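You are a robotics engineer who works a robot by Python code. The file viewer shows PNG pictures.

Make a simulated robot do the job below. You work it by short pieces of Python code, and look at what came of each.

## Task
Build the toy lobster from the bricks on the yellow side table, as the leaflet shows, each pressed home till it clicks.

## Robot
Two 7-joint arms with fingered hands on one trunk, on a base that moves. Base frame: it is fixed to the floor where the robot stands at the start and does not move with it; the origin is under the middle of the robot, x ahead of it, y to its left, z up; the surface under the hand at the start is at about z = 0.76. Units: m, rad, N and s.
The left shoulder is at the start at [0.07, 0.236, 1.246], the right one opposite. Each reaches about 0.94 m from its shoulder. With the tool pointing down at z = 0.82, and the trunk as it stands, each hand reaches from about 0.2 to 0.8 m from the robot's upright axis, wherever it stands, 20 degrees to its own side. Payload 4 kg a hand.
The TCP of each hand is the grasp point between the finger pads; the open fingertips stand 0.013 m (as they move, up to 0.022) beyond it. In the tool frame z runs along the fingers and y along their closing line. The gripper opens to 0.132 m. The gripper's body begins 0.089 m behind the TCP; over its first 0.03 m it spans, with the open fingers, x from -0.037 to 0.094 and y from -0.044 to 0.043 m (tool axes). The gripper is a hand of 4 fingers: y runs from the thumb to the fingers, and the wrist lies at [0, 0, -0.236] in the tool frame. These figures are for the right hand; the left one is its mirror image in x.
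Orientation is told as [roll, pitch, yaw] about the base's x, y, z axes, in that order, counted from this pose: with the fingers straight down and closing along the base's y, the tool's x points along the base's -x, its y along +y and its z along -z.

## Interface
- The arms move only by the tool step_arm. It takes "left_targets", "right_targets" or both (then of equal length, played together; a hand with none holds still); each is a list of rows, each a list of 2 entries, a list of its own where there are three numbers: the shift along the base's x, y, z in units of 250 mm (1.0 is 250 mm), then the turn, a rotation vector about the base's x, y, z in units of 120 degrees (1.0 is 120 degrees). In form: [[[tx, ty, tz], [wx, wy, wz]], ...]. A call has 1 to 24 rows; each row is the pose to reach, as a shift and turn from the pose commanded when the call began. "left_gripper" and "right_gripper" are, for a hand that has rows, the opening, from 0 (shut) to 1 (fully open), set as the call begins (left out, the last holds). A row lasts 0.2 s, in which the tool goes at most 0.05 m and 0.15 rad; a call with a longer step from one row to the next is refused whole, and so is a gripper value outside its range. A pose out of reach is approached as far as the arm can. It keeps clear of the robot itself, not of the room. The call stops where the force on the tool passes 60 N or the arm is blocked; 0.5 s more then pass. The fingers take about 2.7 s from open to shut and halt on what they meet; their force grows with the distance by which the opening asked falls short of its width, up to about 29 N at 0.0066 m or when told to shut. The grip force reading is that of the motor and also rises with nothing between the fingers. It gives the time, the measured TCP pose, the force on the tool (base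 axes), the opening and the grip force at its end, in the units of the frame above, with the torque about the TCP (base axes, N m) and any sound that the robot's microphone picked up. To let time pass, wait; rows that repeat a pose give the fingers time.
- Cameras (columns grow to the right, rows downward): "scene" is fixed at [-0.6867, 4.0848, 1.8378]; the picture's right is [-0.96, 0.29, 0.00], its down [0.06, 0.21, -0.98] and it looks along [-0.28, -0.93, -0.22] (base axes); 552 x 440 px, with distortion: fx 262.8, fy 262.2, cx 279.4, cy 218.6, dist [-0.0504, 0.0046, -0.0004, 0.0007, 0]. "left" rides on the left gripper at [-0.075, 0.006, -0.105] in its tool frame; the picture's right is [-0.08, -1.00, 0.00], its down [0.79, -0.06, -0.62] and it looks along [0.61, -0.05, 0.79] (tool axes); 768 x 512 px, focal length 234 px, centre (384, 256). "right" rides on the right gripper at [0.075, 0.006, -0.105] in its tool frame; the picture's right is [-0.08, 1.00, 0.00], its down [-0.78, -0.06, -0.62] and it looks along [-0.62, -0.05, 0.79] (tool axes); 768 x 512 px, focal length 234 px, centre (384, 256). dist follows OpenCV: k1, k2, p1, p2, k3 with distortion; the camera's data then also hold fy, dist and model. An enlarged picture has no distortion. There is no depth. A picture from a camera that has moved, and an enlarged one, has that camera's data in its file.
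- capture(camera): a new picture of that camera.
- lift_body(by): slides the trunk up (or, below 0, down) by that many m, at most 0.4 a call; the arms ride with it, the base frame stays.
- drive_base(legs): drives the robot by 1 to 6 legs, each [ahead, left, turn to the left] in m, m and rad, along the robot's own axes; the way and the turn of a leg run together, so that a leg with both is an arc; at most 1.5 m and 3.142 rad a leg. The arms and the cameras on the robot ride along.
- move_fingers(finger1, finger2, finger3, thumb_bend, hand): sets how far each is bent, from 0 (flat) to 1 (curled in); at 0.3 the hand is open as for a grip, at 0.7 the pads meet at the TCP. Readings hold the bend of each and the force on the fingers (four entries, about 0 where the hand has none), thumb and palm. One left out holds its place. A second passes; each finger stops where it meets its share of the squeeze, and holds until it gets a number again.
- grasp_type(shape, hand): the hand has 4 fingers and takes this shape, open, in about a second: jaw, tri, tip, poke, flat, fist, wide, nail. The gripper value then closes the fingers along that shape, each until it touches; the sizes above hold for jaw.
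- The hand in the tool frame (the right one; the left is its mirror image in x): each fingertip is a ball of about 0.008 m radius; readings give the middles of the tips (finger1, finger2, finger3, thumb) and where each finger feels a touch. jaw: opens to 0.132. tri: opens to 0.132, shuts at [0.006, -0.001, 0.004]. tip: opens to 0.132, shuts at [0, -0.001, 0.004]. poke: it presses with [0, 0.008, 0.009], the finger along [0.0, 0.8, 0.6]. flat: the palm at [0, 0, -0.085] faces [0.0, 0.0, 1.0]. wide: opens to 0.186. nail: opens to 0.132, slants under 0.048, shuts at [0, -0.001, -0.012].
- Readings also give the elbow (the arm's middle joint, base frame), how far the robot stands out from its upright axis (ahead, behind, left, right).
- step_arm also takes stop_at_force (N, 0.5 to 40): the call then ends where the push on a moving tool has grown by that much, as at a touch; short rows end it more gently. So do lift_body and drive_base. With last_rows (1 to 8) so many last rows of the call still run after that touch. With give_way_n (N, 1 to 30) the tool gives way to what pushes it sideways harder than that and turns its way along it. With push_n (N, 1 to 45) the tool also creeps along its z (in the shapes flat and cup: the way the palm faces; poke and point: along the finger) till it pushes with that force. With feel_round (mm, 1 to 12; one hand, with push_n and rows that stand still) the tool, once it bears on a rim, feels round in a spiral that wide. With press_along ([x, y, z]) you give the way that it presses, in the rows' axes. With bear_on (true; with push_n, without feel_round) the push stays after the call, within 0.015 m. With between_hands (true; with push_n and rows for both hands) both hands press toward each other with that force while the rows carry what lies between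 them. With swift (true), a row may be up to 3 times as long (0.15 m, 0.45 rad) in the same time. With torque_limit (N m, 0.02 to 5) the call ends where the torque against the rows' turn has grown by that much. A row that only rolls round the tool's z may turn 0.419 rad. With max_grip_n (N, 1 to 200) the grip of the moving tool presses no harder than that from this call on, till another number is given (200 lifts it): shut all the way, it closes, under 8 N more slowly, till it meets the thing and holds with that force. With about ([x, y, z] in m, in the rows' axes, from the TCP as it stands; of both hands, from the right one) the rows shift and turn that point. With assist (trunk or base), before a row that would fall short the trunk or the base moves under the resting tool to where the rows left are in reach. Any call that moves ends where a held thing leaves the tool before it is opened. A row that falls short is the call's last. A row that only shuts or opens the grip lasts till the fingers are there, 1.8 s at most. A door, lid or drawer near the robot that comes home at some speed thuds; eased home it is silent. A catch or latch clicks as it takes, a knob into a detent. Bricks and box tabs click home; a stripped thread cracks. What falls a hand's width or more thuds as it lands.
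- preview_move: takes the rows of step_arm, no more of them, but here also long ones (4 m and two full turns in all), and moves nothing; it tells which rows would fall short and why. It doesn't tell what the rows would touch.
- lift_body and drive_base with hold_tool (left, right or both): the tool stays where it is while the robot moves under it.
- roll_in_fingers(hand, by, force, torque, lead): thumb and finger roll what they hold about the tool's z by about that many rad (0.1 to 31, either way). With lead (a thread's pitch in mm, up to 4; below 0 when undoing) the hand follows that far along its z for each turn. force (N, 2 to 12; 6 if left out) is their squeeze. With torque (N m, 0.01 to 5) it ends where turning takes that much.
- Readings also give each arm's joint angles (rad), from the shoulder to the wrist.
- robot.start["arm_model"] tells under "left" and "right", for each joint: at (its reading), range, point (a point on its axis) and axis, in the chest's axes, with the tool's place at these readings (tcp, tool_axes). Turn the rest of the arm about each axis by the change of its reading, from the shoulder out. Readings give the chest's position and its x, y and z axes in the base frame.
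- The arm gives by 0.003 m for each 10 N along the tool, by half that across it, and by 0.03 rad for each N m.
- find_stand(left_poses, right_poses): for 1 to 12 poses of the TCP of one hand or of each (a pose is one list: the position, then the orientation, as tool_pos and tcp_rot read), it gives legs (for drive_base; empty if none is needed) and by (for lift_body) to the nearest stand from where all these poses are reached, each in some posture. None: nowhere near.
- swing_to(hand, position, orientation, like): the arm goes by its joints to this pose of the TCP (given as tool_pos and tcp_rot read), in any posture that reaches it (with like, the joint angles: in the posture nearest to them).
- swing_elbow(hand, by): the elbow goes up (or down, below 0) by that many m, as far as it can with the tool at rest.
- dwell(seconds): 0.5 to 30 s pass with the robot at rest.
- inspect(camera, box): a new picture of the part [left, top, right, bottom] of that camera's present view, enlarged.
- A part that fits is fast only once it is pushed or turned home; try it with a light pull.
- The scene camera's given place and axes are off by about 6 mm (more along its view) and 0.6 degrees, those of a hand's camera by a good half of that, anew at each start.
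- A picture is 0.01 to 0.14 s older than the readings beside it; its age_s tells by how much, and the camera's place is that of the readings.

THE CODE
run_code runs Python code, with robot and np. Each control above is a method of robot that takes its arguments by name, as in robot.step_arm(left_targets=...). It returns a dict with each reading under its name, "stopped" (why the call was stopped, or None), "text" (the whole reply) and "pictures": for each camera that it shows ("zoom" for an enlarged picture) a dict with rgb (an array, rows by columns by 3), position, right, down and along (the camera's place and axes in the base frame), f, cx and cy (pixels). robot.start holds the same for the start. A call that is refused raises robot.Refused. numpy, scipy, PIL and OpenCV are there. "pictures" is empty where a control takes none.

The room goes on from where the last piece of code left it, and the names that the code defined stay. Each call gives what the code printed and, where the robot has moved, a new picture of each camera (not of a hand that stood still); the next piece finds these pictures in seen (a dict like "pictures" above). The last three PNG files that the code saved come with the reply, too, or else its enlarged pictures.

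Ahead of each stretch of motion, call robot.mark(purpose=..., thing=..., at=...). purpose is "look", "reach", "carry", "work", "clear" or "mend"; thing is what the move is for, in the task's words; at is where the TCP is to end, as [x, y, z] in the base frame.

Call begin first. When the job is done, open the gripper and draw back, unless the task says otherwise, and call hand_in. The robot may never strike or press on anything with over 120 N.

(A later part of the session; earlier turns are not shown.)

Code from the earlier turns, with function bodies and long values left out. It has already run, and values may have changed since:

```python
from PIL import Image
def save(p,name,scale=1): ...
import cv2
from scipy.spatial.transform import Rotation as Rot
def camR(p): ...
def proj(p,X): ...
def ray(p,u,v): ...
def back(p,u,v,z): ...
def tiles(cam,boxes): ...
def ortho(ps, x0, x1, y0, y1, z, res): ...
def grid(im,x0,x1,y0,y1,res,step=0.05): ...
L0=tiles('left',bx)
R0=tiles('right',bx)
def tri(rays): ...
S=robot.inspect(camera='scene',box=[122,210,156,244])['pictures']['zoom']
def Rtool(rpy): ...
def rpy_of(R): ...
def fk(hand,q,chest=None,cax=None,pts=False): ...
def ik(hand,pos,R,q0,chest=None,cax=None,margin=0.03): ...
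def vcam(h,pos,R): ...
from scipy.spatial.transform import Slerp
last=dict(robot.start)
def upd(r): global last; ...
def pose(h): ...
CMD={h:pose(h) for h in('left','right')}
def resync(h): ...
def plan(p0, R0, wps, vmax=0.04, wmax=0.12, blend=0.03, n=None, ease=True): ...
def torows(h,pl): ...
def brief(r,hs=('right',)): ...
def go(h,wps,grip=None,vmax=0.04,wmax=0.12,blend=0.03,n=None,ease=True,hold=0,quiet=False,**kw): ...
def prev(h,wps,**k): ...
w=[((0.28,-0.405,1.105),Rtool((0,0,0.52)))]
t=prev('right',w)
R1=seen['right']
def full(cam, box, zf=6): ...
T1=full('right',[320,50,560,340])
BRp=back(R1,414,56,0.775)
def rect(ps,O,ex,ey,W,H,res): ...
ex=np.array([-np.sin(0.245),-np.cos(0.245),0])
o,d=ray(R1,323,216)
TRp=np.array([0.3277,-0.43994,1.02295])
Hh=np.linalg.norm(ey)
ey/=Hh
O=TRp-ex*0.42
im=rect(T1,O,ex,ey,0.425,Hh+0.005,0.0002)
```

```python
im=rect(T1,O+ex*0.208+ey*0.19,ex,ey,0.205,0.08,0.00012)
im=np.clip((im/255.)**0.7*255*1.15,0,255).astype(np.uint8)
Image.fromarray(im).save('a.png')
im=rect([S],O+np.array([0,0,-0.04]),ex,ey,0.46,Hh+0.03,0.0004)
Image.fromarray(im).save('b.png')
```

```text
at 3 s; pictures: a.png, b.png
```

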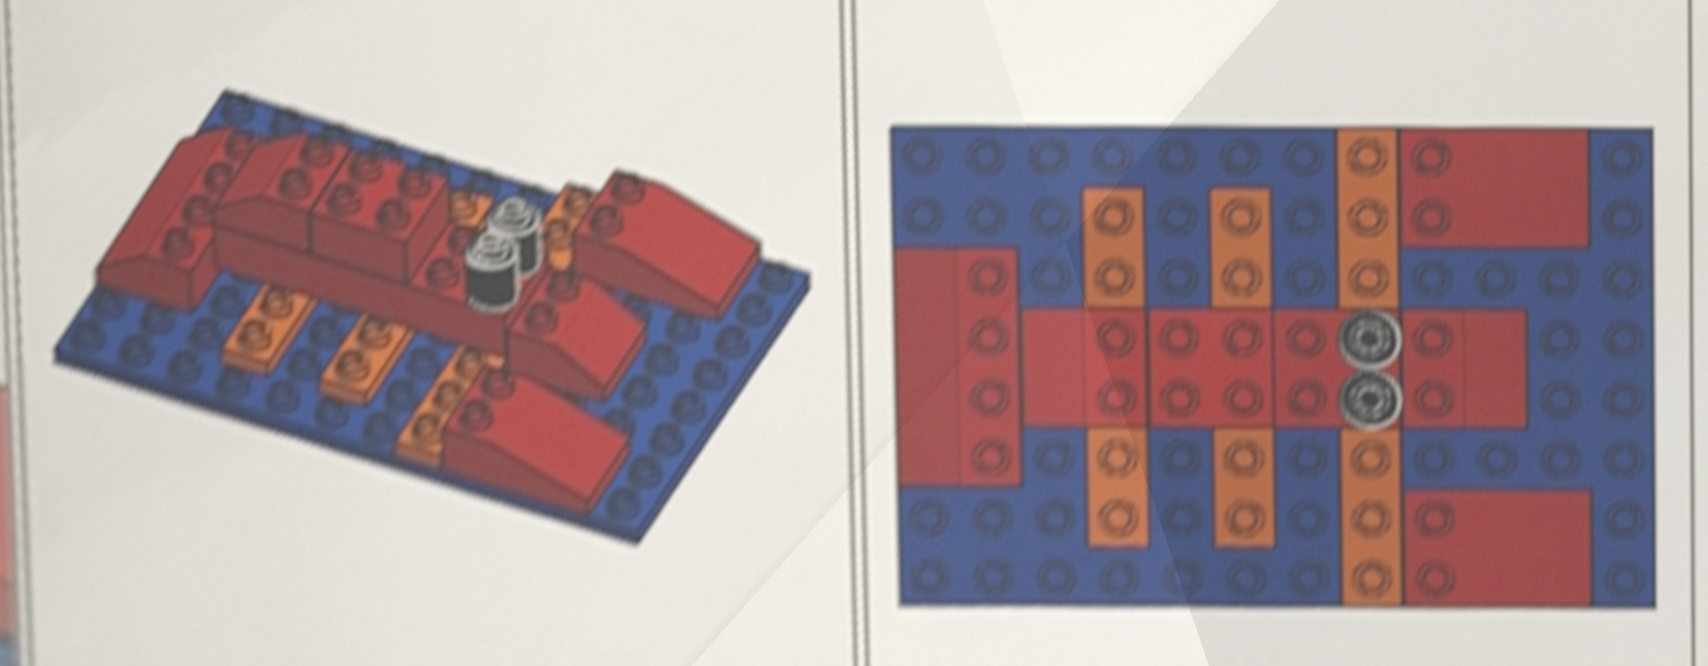

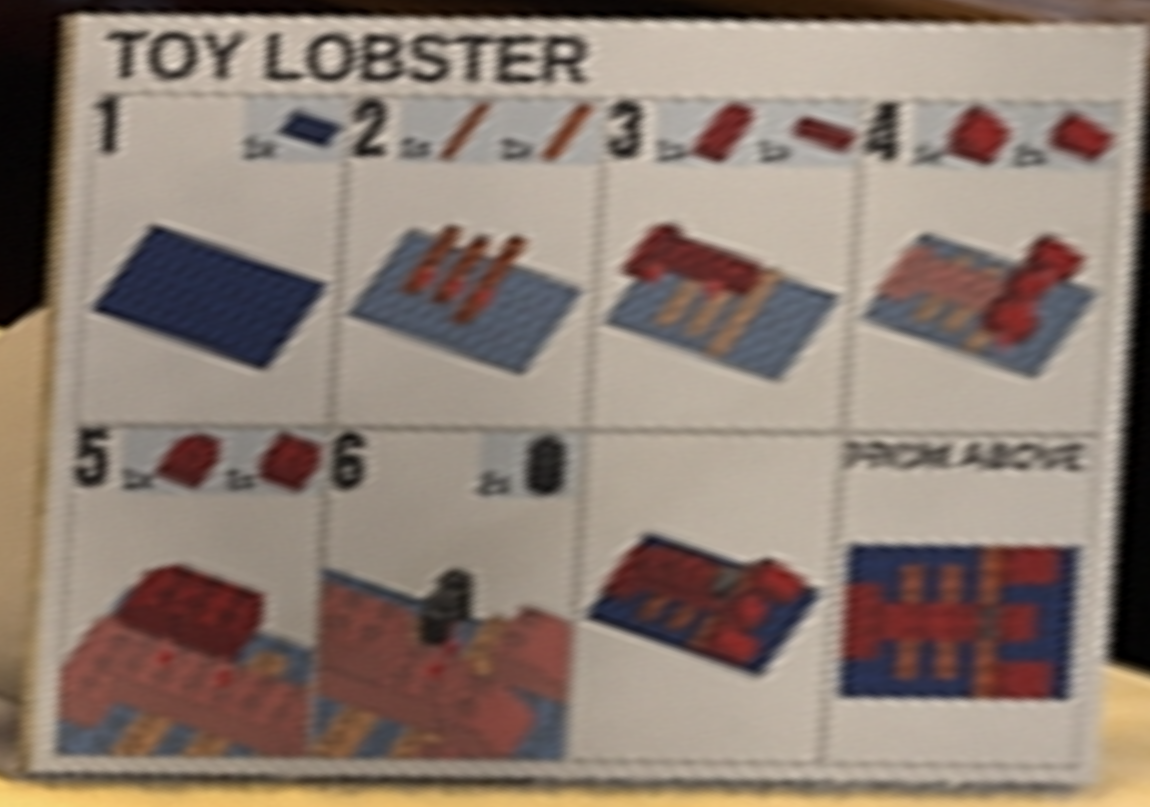

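```python
T1b=full('right',[270,60,400,300])
a=(0.25,0.82,-0.62,0.42)
def comb(lists,a,z,res):
    return [ortho(l,*a,z,res) for l in lists]
o1,o2,o3=comb([L0,R0,T1+T1b],a,0.78,0.0007)
Image.fromarray(grid(o1,*a,0.0007,0.05)).save('a.png')
Image.fromarray(grid(o2,*a,0.0007,0.05)).save('b.png')
Image.fromarray(grid(o3,*a,0.0007,0.05)).save('c.png')
```

```text
at 3 s; pictures: a.png, b.png, c.png
```

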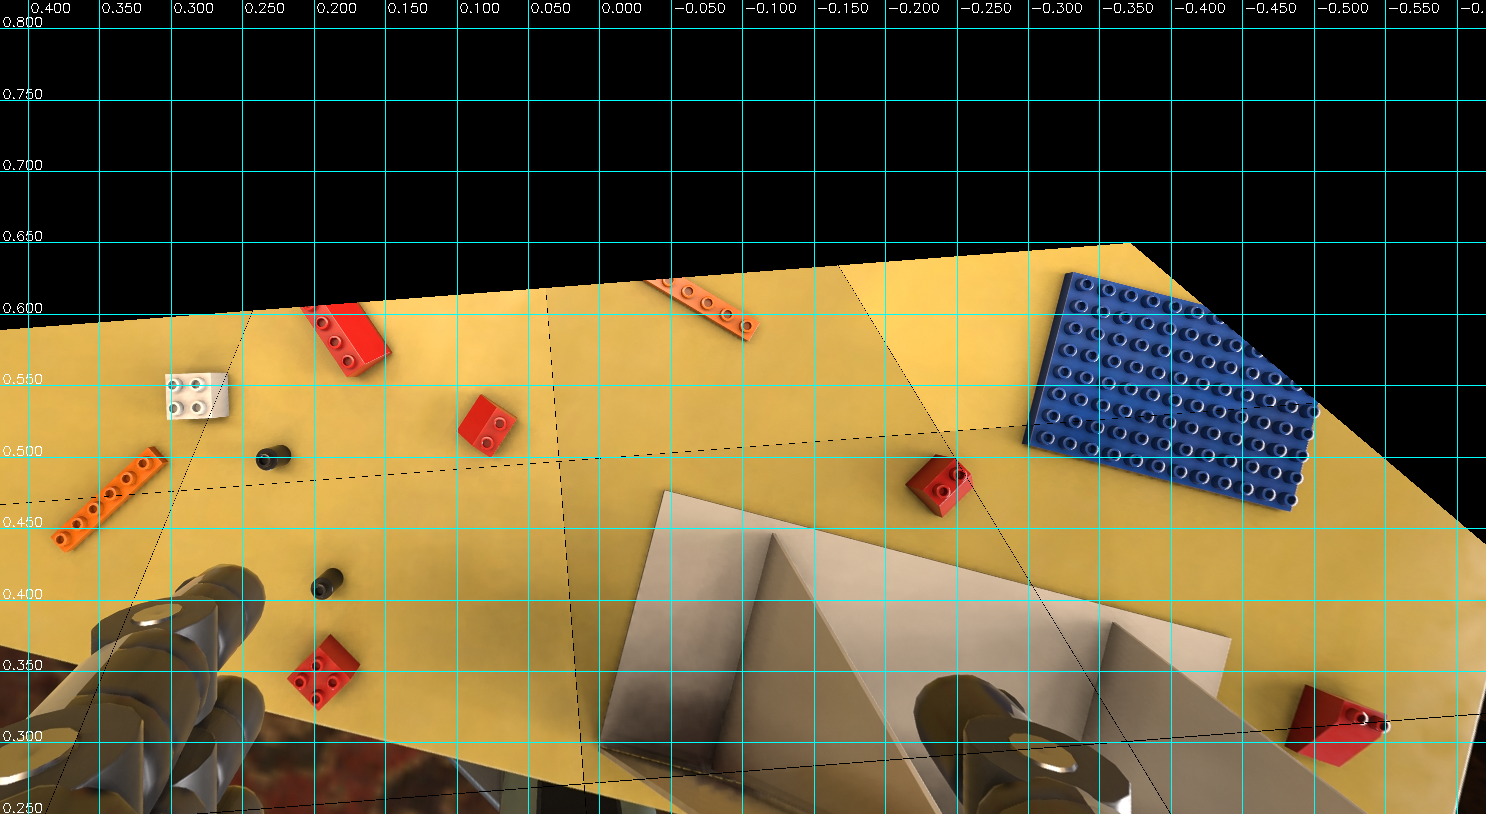

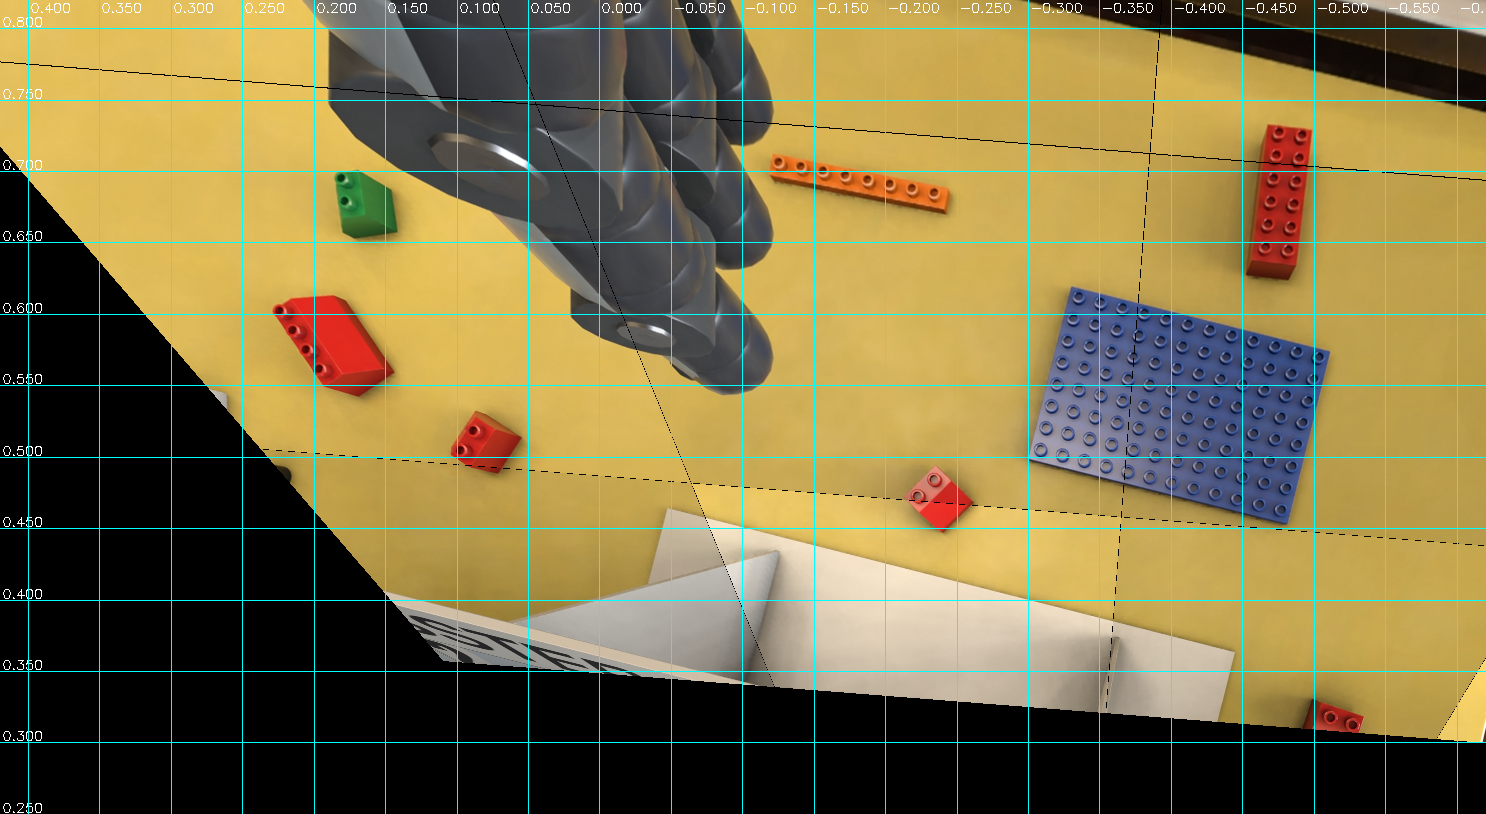

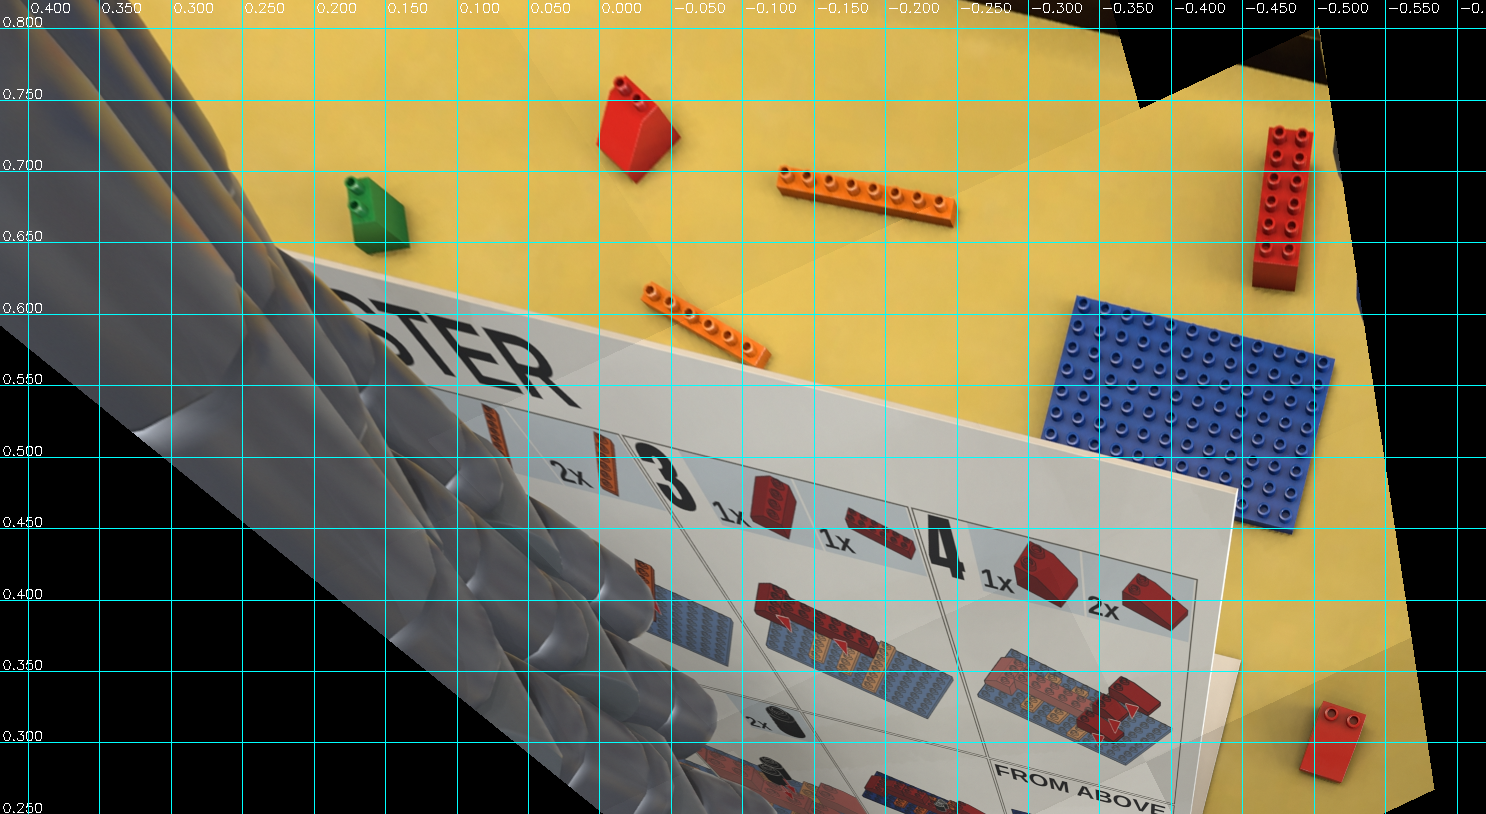

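```python
D=np.radians
def chest_of(x,y,th,lift=0):
    Rz=Rot.from_euler('z',th).as_matrix()
    return np.array([x,y,1.2454+lift])+Rz@np.array([0.006,-0.002,0]),Rz
LF=np.array([(TRp-ex*a*0.42)+ey*b*Hh for a in np.linspace(0,1,22) for b in (0,0.1,0.2,0.35,0.5,0.75,1)])
def segd(A,B,X):
    t=np.clip((X-A)@(B-A)/((B-A)@(B-A)),0,1); return np.linalg.norm(X-(A+t[:,None]*(B-A)),axis=1).min()
def clear(hand,q,ch=None,ca=None):
    p,R,P=fk(hand,q,ch,ca,True)
    return min(segd(P[1],P[3],LF)-0.055,segd(P[3],P[4],LF)-0.048,segd(P[4],P[5],LF)-0.045)
tasks={'left':[('O6b',.468,.35,-49),('tail',.58,.19,-57),('S22b',.517,.08,57),('B22',.35,.19,40),('eye',.5,.225,0),('O6a',.6,-.07,60),('S23b',.725,-.025,-45),
 ('pl',.535,-.39,-14),('pl',.555,-.31,76),('pl',.555,-.31,-104),('pl',.52,-.46,76),('pl',.52,-.46,-104),('pl',.575,-.455,-104)],
 'right':[('O8',.69,-.178,80),('O6a',.6,-.07,60),('B26',.675,-.475,-6),('S22a',.472,-.235,45),('S23a',.298,-.515,-17),('S23b',.725,-.025,135),('pl',.535,-.39,-14),('pl',.555,-.31,76),('pl',.575,-.455,76)]}
for st in [(0.0,-0.15,D(-14),0),(0.03,-0.2,D(-14),0),(0.04,-0.12,D(-20),0)]:
    ch,ca=chest_of(*st);print('STAND',st)
    for h in tasks:
        for n,x,y,yw in tasks[h]:
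            q0=np.array(robot.start[h+'_joint angles'])
            q,e=ik(h,np.array([x,y,0.775]),Rtool((0,0,D(yw))),q0,ch,ca)
            print(' ',h,n,yw,np.round(q,2),'err %.3f clear %.3f'%(e,clear(h,q,ch,ca)))
```

```text
STAND (0.0, -0.15, np.float64(-0.24434609527920614), 0)
  left O6b -49 [ 1.88  1.3  -2.54  1.89 -1.12 -0.29 -2.97] err 0.128 clear 0.203
  left tail -57 [ 1.83  0.89 -2.54  1.71 -0.89 -0.02 -2.97] err 0.076 clear 0.153
  left S22b 57 [ 1.51  1.05 -2.02  1.85 -1.09 -0.16 -1.14] err 0.000 clear 0.098
  left B22 40 [ 1.5   1.63 -2.16  2.26 -1.04 -0.39 -1.68] err 0.000 clear 0.179
  left eye 0 [ 1.62  1.37 -2.16  1.79 -1.04 -0.1  -2.5 ] err 0.000 clear 0.222
  left O6a 60 [ 1.45  0.58 -1.9   1.43 -1.17 -0.04 -1.  ] err 0.000 clear 0.119
  left S23b -45 [ 1.6   0.29 -2.52  0.87 -0.77  0.57 -2.87] err 0.000 clear 0.154
  left pl -14 [ 1.45 -0.37 -2.2   0.67 -1.1   0.37 -1.98] err 0.001 clear 0.091
  left pl 76 [ 1.38 -0.04 -1.82  0.95 -1.27 -0.01 -0.56] err 0.000 clear 0.097
  left pl -104 [ 1.78 -0.22 -2.54  1.33 -0.6   0.36 -2.97] err 0.039 clear 0.095
  left pl 76 [ 0.95 -0.37 -0.65  0.53 -1.15 -1.19 -1.32] err 0.034 clear 0.003
  left pl -104 [ 1.68 -0.37 -2.5   1.06 -0.56  0.46 -2.97] err 0.060 clear 0.091
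  left pl -104 [ 1.67 -0.37 -2.54  0.97 -0.55  0.5  -2.97] err 0.072 clear 0.107
  right O8 80 [-1.12  2.54  0.81  1.96 -0.49  0.06 -0.32] err 0.333 clear 0.116
  right O6a 60 [-1.12  2.54  0.86  2.13 -0.49  0.01  0.15] err 0.356 clear 0.090
  right B26 -6 [-1.12  2.54  0.59  1.68 -0.51  0.18  0.94] err 0.202 clear 0.165
  right S22a 45 [-1.12  2.54  0.73  2.18 -0.57 -0.02  0.38] err 0.205 clear 0.047
  right S23a -17 [-1.12  2.54  0.27  2.17 -0.48 -0.16  1.26] err 0.013 clear 0.046
  right S23b 135 [-1.12  2.54  0.89  2.03 -0.45  0.04 -1.2 ] err 0.441 clear 0.120
  right pl -14 [-1.12  2.54  0.62  1.94 -0.57  0.07  1.23] err 0.151 clear 0.082
  right pl 76 [-1.12  2.54  0.7   2.   -0.56  0.05 -0.28] err 0.198 clear 0.077
  right pl 76 [-1.12  2.54  0.57  1.81 -0.55  0.14 -0.43] err 0.148 clear 0.120
STAND (0.03, -0.2, np.float64(-0.24434609527920614), 0)
  left O6b -49 [ 1.87  1.38 -2.54  1.92 -1.19 -0.37 -2.97] err 0.156 clear 0.173
  left tail -57 [ 1.85  1.   -2.54  1.79 -0.97 -0.12 -2.97] err 0.098 clear 0.135
  left S22b 57 [ 1.54  1.21 -2.07  1.93 -1.07 -0.19 -1.23] err 0.000 clear 0.098
  left B22 40 [ 1.46  1.83 -2.13  2.25 -1.01 -0.38 -1.9 ] err 0.000 clear 0.179
  left eye 0 [ 1.59  1.52 -2.12  1.8  -1.06 -0.12 -2.65] err 0.000 clear 0.222
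  left O6a 60 [ 1.47  0.74 -1.93  1.61 -1.15 -0.09 -0.99] err 0.000 clear 0.125
  left S23b -45 [ 1.64  0.49 -2.42  1.1  -0.84  0.4  -2.95] err 0.000 clear 0.177
  left pl -14 [ 1.5  -0.13 -2.06  1.12 -1.1   0.15 -1.84] err 0.000 clear 0.127
  left pl 76 [ 1.39  0.15 -1.81  1.3  -1.27 -0.1  -0.42] err 0.000 clear 0.108
  left pl -104 [ 1.83 -0.13 -2.54  1.52 -0.6   0.26 -2.97] err 0.030 clear 0.112
  left pl 76 [ 1.35 -0.36 -1.86  0.67 -1.28  0.03 -0.5 ] err 0.000 clear 0.094
  left pl -104 [ 1.71 -0.37 -2.49  1.16 -0.62  0.44 -2.97] err 0.025 clear 0.109
  left pl -104 [ 1.7  -0.37 -2.54  1.07 -0.6   0.49 -2.97] err 0.039 clear 0.129
  right O8 80 [-1.12  2.54  0.83  2.03 -0.49  0.04 -0.27] err 0.347 clear 0.132
  right O6a 60 [-1.12  2.54  0.89  2.19 -0.48 -0.    0.2 ] err 0.377 clear 0.104
  right B26 -6 [-1.12  2.54  0.62  1.77 -0.53  0.15  1.  ] err 0.198 clear 0.188
  right S22a 45 [-1.12  2.54  0.76  2.25 -0.56 -0.05  0.44] err 0.226 clear 0.059
  right S23a -17 [-1.12  2.54  0.31  2.31 -0.51 -0.26  1.34] err 0.030 clear 0.062
  right S23b 135 [-1.12  2.54  0.91  2.09 -0.44  0.03 -1.15] err 0.459 clear 0.136
  right pl -14 [-1.12  2.54  0.66  2.04 -0.58  0.03  1.3 ] err 0.160 clear 0.100
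  right pl 76 [-1.12  2.54  0.73  2.08 -0.56  0.02 -0.22] err 0.211 clear 0.094
  right pl 76 [-1.12  2.54  0.61  1.91 -0.57  0.09 -0.37] err 0.150 clear 0.139
STAND (0.04, -0.12, np.float64(-0.3490658503988659), 0)
  left O6b -49 [-1.12  2.46 -0.8   1.91  0.47  0.05 -2.97] err 0.000 clear 0.274
  left tail -57 [ 1.87  1.11 -2.54  1.89 -0.97 -0.14 -2.97] err 0.060 clear 0.168
  left S22b 57 [ 1.52  1.19 -2.07  2.05 -1.08 -0.26 -0.99] err 0.000 clear 0.098
  left B22 40 [ 1.42  1.79 -2.22  2.41 -0.96 -0.53 -1.66] err 0.000 clear 0.179
  left eye 0 [ 1.55  1.59 -2.11  2.   -1.06 -0.22 -2.44] err 0.000 clear 0.222
  left O6a 60 [ 1.45  0.72 -1.91  1.66 -1.16 -0.12 -0.81] err 0.000 clear 0.130
  left S23b -45 [ 1.64  0.55 -2.33  1.22 -0.89  0.29 -2.83] err 0.000 clear 0.201
  left pl -14 [ 1.49 -0.24 -2.11  0.92 -1.1   0.24 -1.8 ] err 0.000 clear 0.118
  left pl 76 [ 1.37  0.07 -1.79  1.17 -1.28 -0.09 -0.36] err 0.000 clear 0.107
  left pl -104 [ 1.77 -0.16 -2.54  1.37 -0.61  0.36 -2.97] err 0.008 clear 0.119
  left pl 76 [ 0.98 -0.37 -0.67  0.5  -1.23 -1.18 -1.14] err 0.019 clear 0.012
  left pl -104 [ 1.65 -0.37 -2.44  1.03 -0.69  0.45 -2.97] err 0.038 clear 0.104
  left pl -104 [ 1.64 -0.37 -2.54  0.93 -0.61  0.54 -2.97] err 0.045 clear 0.124
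  right O8 80 [-1.12  2.54  0.83  2.03 -0.5   0.04 -0.38] err 0.336 clear 0.110
  right O6a 60 [-1.12  2.54  0.87  2.2  -0.5  -0.    0.1 ] err 0.356 clear 0.087
  right B26 -6 [-1.12  2.54  0.62  1.73 -0.52  0.16  0.87] err 0.209 clear 0.158
  right S22a 45 [-1.12  2.54  0.74  2.23 -0.57 -0.05  0.31] err 0.205 clear 0.044
  right S23a -17 [-1.12  2.54  0.27  2.17 -0.48 -0.16  1.16] err 0.012 clear 0.045
  right S23b 135 [-1.12  2.54  0.91  2.1  -0.45  0.02 -1.25] err 0.442 clear 0.116
  right pl -14 [-1.12  2.54  0.64  1.99 -0.58  0.05  1.15] err 0.155 clear 0.076
  right pl 76 [-1.12  2.54  0.71  2.05 -0.57  0.03 -0.35] err 0.200 clear 0.072
  right pl 76 [-1.12  2.54  0.6   1.85 -0.56  0.11 -0.51] err 0.153 clear 0.114
at 3 s; pictures: none, as the robot has not moved
```

```python
seedR=np.array([1.45,0.8,1.9,1.5,-1.1,0.0,0.0])
def ikb(h,pos,R,ch,ca):
    best=None
    seeds=[np.array([1.45,0.8,s*1.9,1.5,-1.1,0.0,q7]) for s in(1,-1) for q7 in(-2,0,2)]
    for q0 in seeds:
        q,e=ik(h,pos,R,q0,ch,ca); z=fk(h,q,ch,ca,True)[2][3][2]
        sc=e*100-z*0.1
        if best is None or sc<best[0]: best=(sc,q,e)
    return best[1:]
st=(0.03,-0.19,D(-14),0);ch,ca=chest_of(*st)
for n,x,y,yw in tasks['right']:
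    q,e=ikb('right',np.array([x,y,0.775]),Rtool((0,0,D(yw))),ch,ca)
    print(n,yw,np.round(q,2),'err %.3f clear %.3f'%(e,clear('right',q,ch,ca)),np.round(fk('right',q,ch,ca,True)[2][3],2))
print(prev('right',[((0.55,-0.3,1.1),Rtool((0,0,D(60)))),((0.68,-0.18,0.85),Rtool((0,0,D(80))))]))
print(robot.find_stand(right_poses=[[x,y,0.775,0,0,D(yw)] for n,x,y,yw in tasks['right']]))
```

```text
O8 80 [ 1.43 -0.37 -2.11  0.61 -1.01  0.29 -0.51] err 0.064 clear 0.112 [ 0.38 -0.36  1.19]
O6a 60 [ 1.15 -0.37 -1.41  0.73 -1.29 -0.48 -0.34] err 0.065 clear 0.046 [ 0.36 -0.36  1.12]
B26 -6 [ 1.47 -0.26  2.54  0.53  0.83  0.73  2.38] err 0.000 clear 0.118 [ 0.39 -0.45  1.19]
S22a 45 [ 1.6  -0.1  -2.14  1.54 -1.    0.05  0.61] err 0.000 clear 0.045 [ 0.39 -0.46  1.24]
S23a -17 [ 1.46  0.95 -2.07  2.23 -1.12 -0.4   1.25] err 0.000 clear 0.036 [ 0.19 -0.75  1.21]
S23b 135 [ 0.97 -0.37 -0.96  0.64 -0.96 -0.88 -2.26] err 0.147 clear 0.006 [ 0.34 -0.36  1.08]
pl -14 [ 1.54  0.23 -2.06  1.43 -1.08  0.04  1.21] err 0.000 clear 0.135 [ 0.36 -0.57  1.22]
pl 76 [ 1.72 -0.12 -2.43  1.35 -0.73  0.32 -0.02] err 0.000 clear 0.127 [ 0.39 -0.46  1.27]
pl 76 [ 1.74  0.11 -2.54  1.34 -0.66  0.36 -0.26] err 0.000 clear 0.162 [ 0.37 -0.54  1.28]
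right hand would fall short: row 12, 13, 14, 15, 16, 17 (row 12: joint 1, 2 at its end (1 is at the shoulder); short by 0.026 m and 0.035 rad; another posture of the arm reaches the last pose; with assist the robot looks for a place from which the rows are in reach)
right fingertips at the last pose, as now bent (base frame): [[0.601, -0.188, 0.846], [0.605, -0.166, 0.846], [0.609, -0.143, 0.846], [0.752, -0.192, 0.847]]
{'stopped': None, 'text': 'legs: [[0.15, 0.075, 0.0]]\nby: -0.1', 'legs': [[0.15, 0.075, 0.0]], 'by': -0.1, 'pictures': {}}
at 3 s; pictures: scene
```

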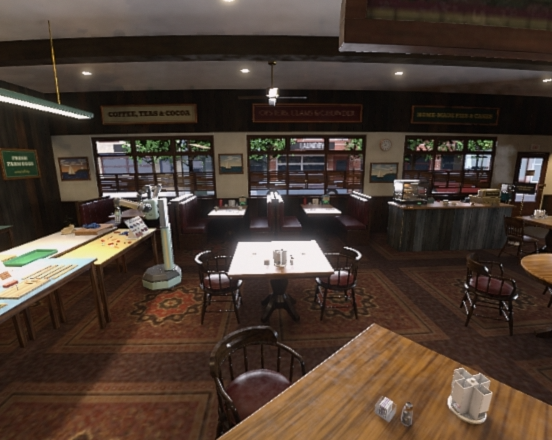

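```python
PC=np.array([0.535,-0.392]);PU=D(76)
def cell(i,j,PC=PC,PU=PU):
    u=(i-5.5)*0.016;v=(j-3.5)*0.016
    return PC+u*np.array([np.cos(PU),np.sin(PU)])+v*np.array([-np.sin(PU),np.cos(PU)])
tasks={'left':[('O8',.69,-.178,80),('O6a',.6,-.07,60),('O6b',.468,.35,131),('tail',.58,.19,123),('S22b',.517,.08,57),('B22',.35,.19,40),('eye',.5,.225,60),('S23b',.725,-.025,135),('S22a',.472,-.235,45),
 ('pO3',*cell(3,3.5),-14),('ptail',*cell(.7,3.5),76),('pclaw',*cell(8.6,.5),76),('pclaw',*cell(8.6,6.5),76),('peye',*cell(7,3.5),-14)],
 'right':[('B26',.675,-.475,-6),('S22a',.472,-.235,45),('S23a',.298,-.515,163),('pB26',*cell(4.5,3.5),76),('pclaw',*cell(8.6,.5),76),('pclaw',*cell(8.6,6.5),76)]}
for st in [(0.05,-0.22,D(-14),0),(0.07,-0.2,D(-14),0),(0.06,-0.2,D(-20),0)]:
    ch,ca=chest_of(*st);print('STAND',st)
    for h in tasks:
        for n,x,y,yw in tasks[h]:
            q0=np.array([1.5,0.6,-2.0,1.5,-1.1,0.0,(D(yw)-1.8) if h=='left' else 1.1-D(yw)])
            q,e=ik(h,np.array([x,y,0.775]),Rtool((0,0,D(yw))),q0,ch,ca)
            print(' ',h,n,yw,np.round(q,2),'err %.3f clear %.3f'%(e,clear(h,q,ch,ca)))
```

```text
STAND (0.05, -0.22, np.float64(-0.24434609527920614), 0)
  left O8 80 [ 1.52  0.39 -2.06  1.19 -1.08  0.14 -0.65] err 0.000 clear 0.149
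  left O6a 60 [ 1.55  0.8  -2.06  1.72 -1.07 -0.08 -0.95] err 0.000 clear 0.130
  left O6b 131 [ 1.36  1.74 -1.93  1.59 -1.    0.02 -0.76] err 0.000 clear 0.281
  left tail 123 [ 1.58  1.35 -2.1   1.63 -1.05 -0.03 -0.48] err 0.000 clear 0.224
  left S22b 57 [ 1.55  1.3  -2.1   1.98 -1.07 -0.22 -1.27] err 0.000 clear 0.098
  left B22 40 [ 1.26  1.89 -2.01  2.25 -0.91 -0.35 -1.99] err 0.000 clear 0.179
  left eye 60 [ 1.47  1.6  -2.    1.82 -1.05 -0.13 -1.66] err 0.000 clear 0.222
  left S23b 135 [ 1.56  0.64 -2.15  1.17 -1.02  0.21  0.05] err 0.000 clear 0.177
  left S22a 45 [ 1.46  0.41 -1.97  1.9  -1.18 -0.23 -0.64] err 0.000 clear 0.046
  left pO3 -14 [ 1.43 -0.16 -1.94  1.11 -1.2   0.03 -1.84] err 0.000 clear 0.123
  left ptail 76 [ 1.42 -0.28 -1.97  0.96 -1.2   0.09 -0.29] err 0.000 clear 0.119
  left pclaw 76 [ 1.47  0.04 -1.97  1.16 -1.16  0.06 -0.41] err 0.000 clear 0.132
  left pclaw 76 [ 1.45  0.15 -1.93  1.57 -1.2  -0.12 -0.15] err 0.000 clear 0.097
  left peye -14 [ 1.45  0.04 -1.93  1.32 -1.19 -0.02 -1.84] err 0.000 clear 0.129
  right B26 -6 [ 1.51 -0.05 -2.36  0.72 -0.95  0.52  0.82] err 0.000 clear 0.146
  right S22a 45 [ 1.43 -0.09 -1.93  1.51 -1.22 -0.12  0.57] err 0.000 clear 0.046
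  right S23a 163 [ 1.48  0.87 -2.14  2.3  -1.11 -0.45 -1.75] err 0.000 clear 0.036
  right pB26 76 [ 1.5   0.27 -1.99  1.52 -1.13 -0.04 -0.31] err 0.000 clear 0.143
  right pclaw 76 [ 1.49  0.02 -2.02  1.17 -1.13  0.1  -0.39] err 0.000 clear 0.151
  right pclaw 76 [ 1.47  0.14 -1.96  1.57 -1.17 -0.1  -0.13] err 0.000 clear 0.097
STAND (0.07, -0.2, np.float64(-0.24434609527920614), 0)
  left O8 80 [ 1.51  0.38 -2.03  1.26 -1.1   0.09 -0.59] err 0.000 clear 0.153
  left O6a 60 [ 1.54  0.77 -2.05  1.78 -1.08 -0.12 -0.87] err 0.000 clear 0.130
  left O6b 131 [ 1.33  1.79 -1.92  1.7  -0.98 -0.02 -0.71] err 0.000 clear 0.270
  left tail 123 [ 1.56  1.38 -2.09  1.74 -1.06 -0.08 -0.41] err 0.000 clear 0.224
  left S22b 57 [ 1.54  1.28 -2.1   2.06 -1.07 -0.26 -1.19] err 0.000 clear 0.098
  left B22 40 [ 1.24  1.9  -2.05  2.32 -0.88 -0.42 -1.95] err 0.000 clear 0.179
  left eye 60 [ 1.45  1.62 -2.    1.92 -1.05 -0.17 -1.6 ] err 0.000 clear 0.222
  left S23b 135 [ 1.55  0.66 -2.12  1.27 -1.04  0.15  0.11] err 0.000 clear 0.186
  left S22a 45 [ 1.45  0.34 -1.96  1.91 -1.2  -0.24 -0.57] err 0.000 clear 0.046
  left pO3 -14 [ 1.42 -0.21 -1.94  1.09 -1.21  0.03 -1.81] err 0.000 clear 0.123
  left ptail 76 [ 1.41 -0.35 -1.97  0.91 -1.21  0.09 -0.26] err 0.000 clear 0.119
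  left pclaw 76 [ 1.46 -0.01 -1.96  1.16 -1.18  0.05 -0.37] err 0.000 clear 0.132
  left pclaw 76 [ 1.44  0.09 -1.92  1.57 -1.21 -0.13 -0.09] err 0.000 clear 0.097
  left peye -14 [ 1.44 -0.02 -1.92  1.31 -1.2  -0.03 -1.8 ] err 0.000 clear 0.128
  right B26 -6 [ 1.52  0.08 -2.22  0.86 -1.02  0.37  0.76] err 0.000 clear 0.154
  right S22a 45 [ 1.43 -0.02 -1.93  1.63 -1.22 -0.15  0.61] err 0.000 clear 0.046
  right S23a 163 [ 1.48  0.97 -2.16  2.34 -1.09 -0.48 -1.83] err 0.000 clear 0.036
  right pB26 76 [ 1.51  0.34 -2.    1.62 -1.12 -0.08 -0.3 ] err 0.000 clear 0.145
  right pclaw 76 [ 1.5   0.11 -2.    1.3  -1.13  0.05 -0.36] err 0.000 clear 0.154
  right pclaw 76 [ 1.47  0.21 -1.96  1.68 -1.17 -0.13 -0.11] err 0.000 clear 0.097
STAND (0.06, -0.2, np.float64(-0.3490658503988659), 0)
  left O8 80 [ 1.52  0.54 -2.03  1.34 -1.09  0.07 -0.57] err 0.000 clear 0.156
  left O6a 60 [ 1.55  0.92 -2.07  1.83 -1.08 -0.14 -0.87] err 0.000 clear 0.130
  left O6b 131 [ 1.23  1.9  -1.92  1.7  -0.9   0.03 -0.72] err 0.000 clear 0.260
  left tail 123 [ 1.51  1.53 -2.03  1.75 -1.06 -0.09 -0.45] err 0.000 clear 0.224
  left S22b 57 [ 1.5   1.44 -2.07  2.08 -1.07 -0.28 -1.23] err 0.000 clear 0.098
  left B22 40 [ 1.17  2.02 -2.06  2.32 -0.78 -0.39 -2.01] err 0.000 clear 0.179
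  left eye 60 [ 1.38  1.76 -1.96  1.93 -1.01 -0.16 -1.63] err 0.000 clear 0.222
  left S23b 135 [ 1.56  0.81 -2.12  1.33 -1.03  0.12  0.12] err 0.000 clear 0.184
  left S22a 45 [ 1.46  0.47 -1.98  1.97 -1.18 -0.27 -0.54] err 0.000 clear 0.046
  left pO3 -14 [ 1.43 -0.06 -1.92  1.2  -1.21 -0.   -1.75] err 0.000 clear 0.128
  left ptail 76 [ 1.42 -0.18 -1.93  1.05 -1.21  0.04 -0.21] err 0.000 clear 0.124
  left pclaw 76 [ 1.47  0.15 -1.95  1.27 -1.17  0.02 -0.32] err 0.000 clear 0.136
  left pclaw 76 [ 1.45  0.23 -1.92  1.65 -1.2  -0.15 -0.05] err 0.000 clear 0.097
  left peye -14 [ 1.45  0.13 -1.92  1.41 -1.19 -0.06 -1.75] err 0.000 clear 0.133
  right B26 -6 [ 1.49 -0.2  -2.54  0.59 -0.85  0.69  0.85] err 0.000 clear 0.128
  right S22a 45 [ 1.43 -0.15 -1.93  1.49 -1.22 -0.11  0.51] err 0.000 clear 0.046
  right S23a 163 [ 1.5   0.81 -2.13  2.25 -1.1  -0.41 -1.84] err 0.000 clear 0.036
  right pB26 76 [ 1.5   0.18 -2.    1.46 -1.13 -0.02 -0.38] err 0.000 clear 0.135
  right pclaw 76 [ 1.49 -0.08 -2.04  1.1  -1.12  0.14 -0.45] err 0.000 clear 0.143
  right pclaw 76 [ 1.47  0.06 -1.96  1.53 -1.17 -0.08 -0.2 ] err 0.000 clear 0.097
at 3 s; pictures: none, as the robot has not moved
```

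```python
VIEWS={'left':[dict(ps=L0,pos=np.array(robot.start['left_tool_pos']),R=Rtool(robot.start['left_tcp_rot']))],
       'right':[dict(ps=R0,pos=np.array(robot.start['right_tool_pos']),R=Rtool(robot.start['right_tcp_rot'])),dict(ps=T1+T1b,pos=pose('right')[0],R=pose('right')[1])]}
robot.mark(purpose='reach',thing='orange 1x8 plate',at=[0.69,-0.178,0.77])
r=upd(robot.drive_base(legs=[[0.083,-0.208,-0.241]]))
print(r['text']); resync('left');resync('right')
```

```text
clock: 5.0
left_tool_pos: [0.5321, -0.3071, 1.0393]
left_tcp_rot: [0.004, 0.002, -0.247]
left_contact_force: [0.2, -0.1, 0.2]
left_moment: [-0.01, 0.02, 0.01]
left_grip_width: 0.1317
left_finger_force: 0.0
left_shape: jaw
left_bend: [0.3, 0.3, 0.3, 0.3]
left_finger forces: [0.0, 0.1, 0.0, 0.0, 0.0, 0.0]
left_fingertips: [[-0.0234, 0.0738, 0.0049], [0.0002, 0.0736, 0.0051], [0.0234, 0.0734, 0.0053], [-0.0004, -0.0754, 0.0032]]
left_joint angles: [1.953, 0.279, -1.719, 1.768, -1.459, 0.353, -1.66]
left_elbow: [0.5065, -0.0213, 1.371]
right_tool_pos: [0.227, -0.6755, 1.1059]
right_tcp_rot: [0.005, 0.0, 0.269]
right_contact_force: [0.3, -0.4, 0.1]
right_moment: [-0.01, -0.01, -0.02]
right_grip_width: 0.132
right_finger_force: 0.0
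right_shape: jaw
right_bend: [0.3, 0.3, 0.3, 0.3]
right_finger forces: [0.0, 0.0, 0.0, 0.0, 0.1, 0.0]
right_fingertips: [[0.0227, 0.0739, 0.0054], [-0.0002, 0.0744, 0.0047], [-0.0231, 0.0739, 0.0053], [-0.0003, -0.0744, 0.0035]]
right_joint angles: [0.459, 2.279, -0.159, 2.489, -1.227, 0.665, 0.295]
right_elbow: [-0.0714, -0.7037, 1.4597]
trunk travel left (down, up): [-0.726, 0.214]
robot x, y, heading: [0.0542, -0.2185, -0.242]
stands out: [0.585, 0.288, 0.36, 0.59]
chest position: [0.0574, -0.2208, 1.247]
chest axes: [[0.9698, -0.244, -0.0026], [0.244, 0.9698, 0.0017], [0.0021, -0.0023, 1.0]]
at 5 s; pictures: scene, right, left
```

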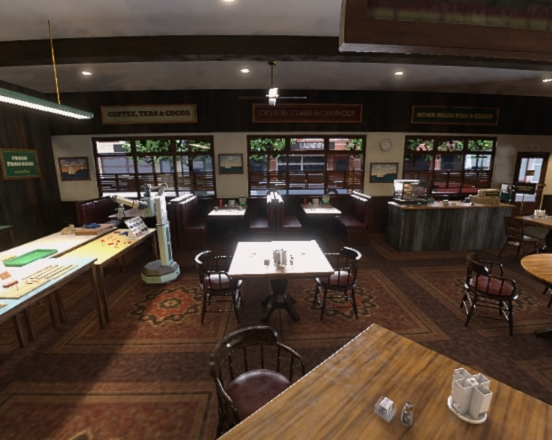

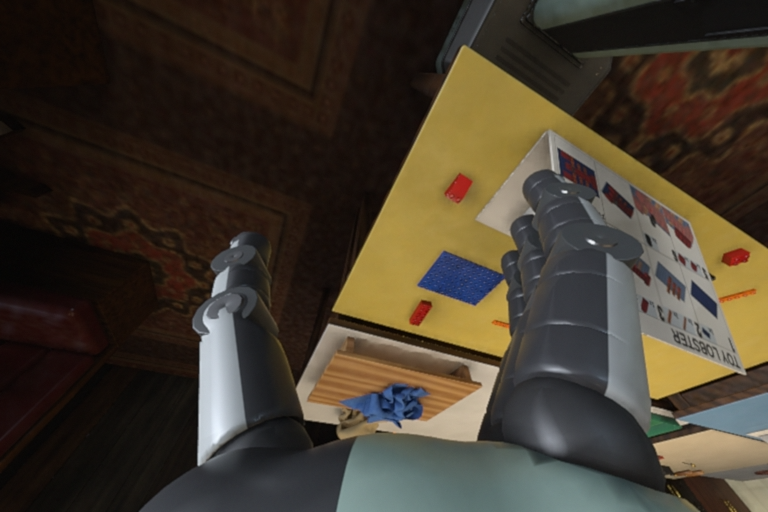

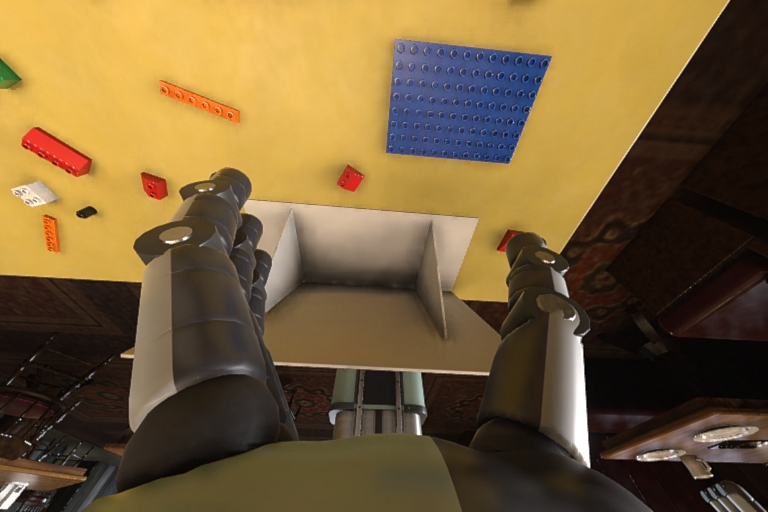

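```python
def stitch(ps,box,zf,base=None):
    l,t,r_,b=box; W=int((r_-l)*zf);H=int((b-t)*zf)
    f0=234.44; out=np.zeros((H,W,3),np.float32); wt=np.zeros((H,W,1),np.float32)
    P={k:ps[0][k] for k in('position','right','down','along')}
    P.update(f=f0*zf,cx=(384-l)*zf,cy=(256-t)*zf)
    for p in ps:
        s=p['f']/P['f']; hh,ww=p['rgb'].shape[:2]
        M=np.array([[s,0,(0.5-P['cx'])*s+p['cx']-0.5],[0,s,(0.5-P['cy'])*s+p['cy']-0.5]])
        im=cv2.warpAffine(np.ascontiguousarray(p['rgb']),M,(W,H),flags=cv2.INTER_LINEAR|cv2.WARP_INVERSE_MAP,borderMode=cv2.BORDER_REPLICATE).astype(np.float32)
        w=np.minimum.outer(np.minimum(np.arange(hh)+1,hh-np.arange(hh)),np.minimum(np.arange(ww)+1,ww-np.arange(ww))).clip(0,40).astype(np.float32)
        w=cv2.warpAffine(w,M,(W,H),flags=cv2.INTER_LINEAR|cv2.WARP_INVERSE_MAP)[...,None]
        out+=im*w;wt+=w
    P['rgb']=np.clip(out/np.maximum(wt,1e-6),0,255).astype(np.uint8)
    return P
def shot(cam,box,zf=4):
    l,t,r_,b=[int(round(x)) for x in box]; l=max(l,0);t=max(t,0);r_=min(r_,768);b=min(b,512)
    tw={6:129,5:153,4:192,3:255,2:384}[zf];th=tw*2//3
    nx=max(1,int(np.ceil((r_-l-10)/(tw-10))));ny=max(1,int(np.ceil((b-t-10)/(th-10))))
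    xs=np.linspace(l,max(l,r_-tw),nx).round().astype(int).clip(0,768-tw);ys=np.linspace(t,max(t,b-th),ny).round().astype(int).clip(0,512-th)
    ps=[robot.inspect(camera=cam,box=[int(x),int(y),int(x)+tw,int(y)+th])['pictures']['zoom'] for y in ys for x in xs]
    P=stitch(ps,(l,t,r_,b),zf); P['hand']=cam
    if cam!='scene': P['tpos'],P['tR']=pose(cam)
    return P
T2=shot('right',[545,130,750,380],6)
im=rect([T2],O+np.array([0,0,0]),ex,ey,0.24,Hh+0.005,0.00025)
Image.fromarray(np.clip((im/255.)**0.75*255*1.1,0,255).astype(np.uint8)).save('a.png')
V2=shot('left',[370,25,570,180],6); save(V2,'b.png')
VR2=shot('right',[400,160,520,335],6)
print(robot.start['pictures']['left']['f'],L0[0]['f']/4)
```

```text
234.4 234.45
at 5 s; pictures: a.png, b.png
```

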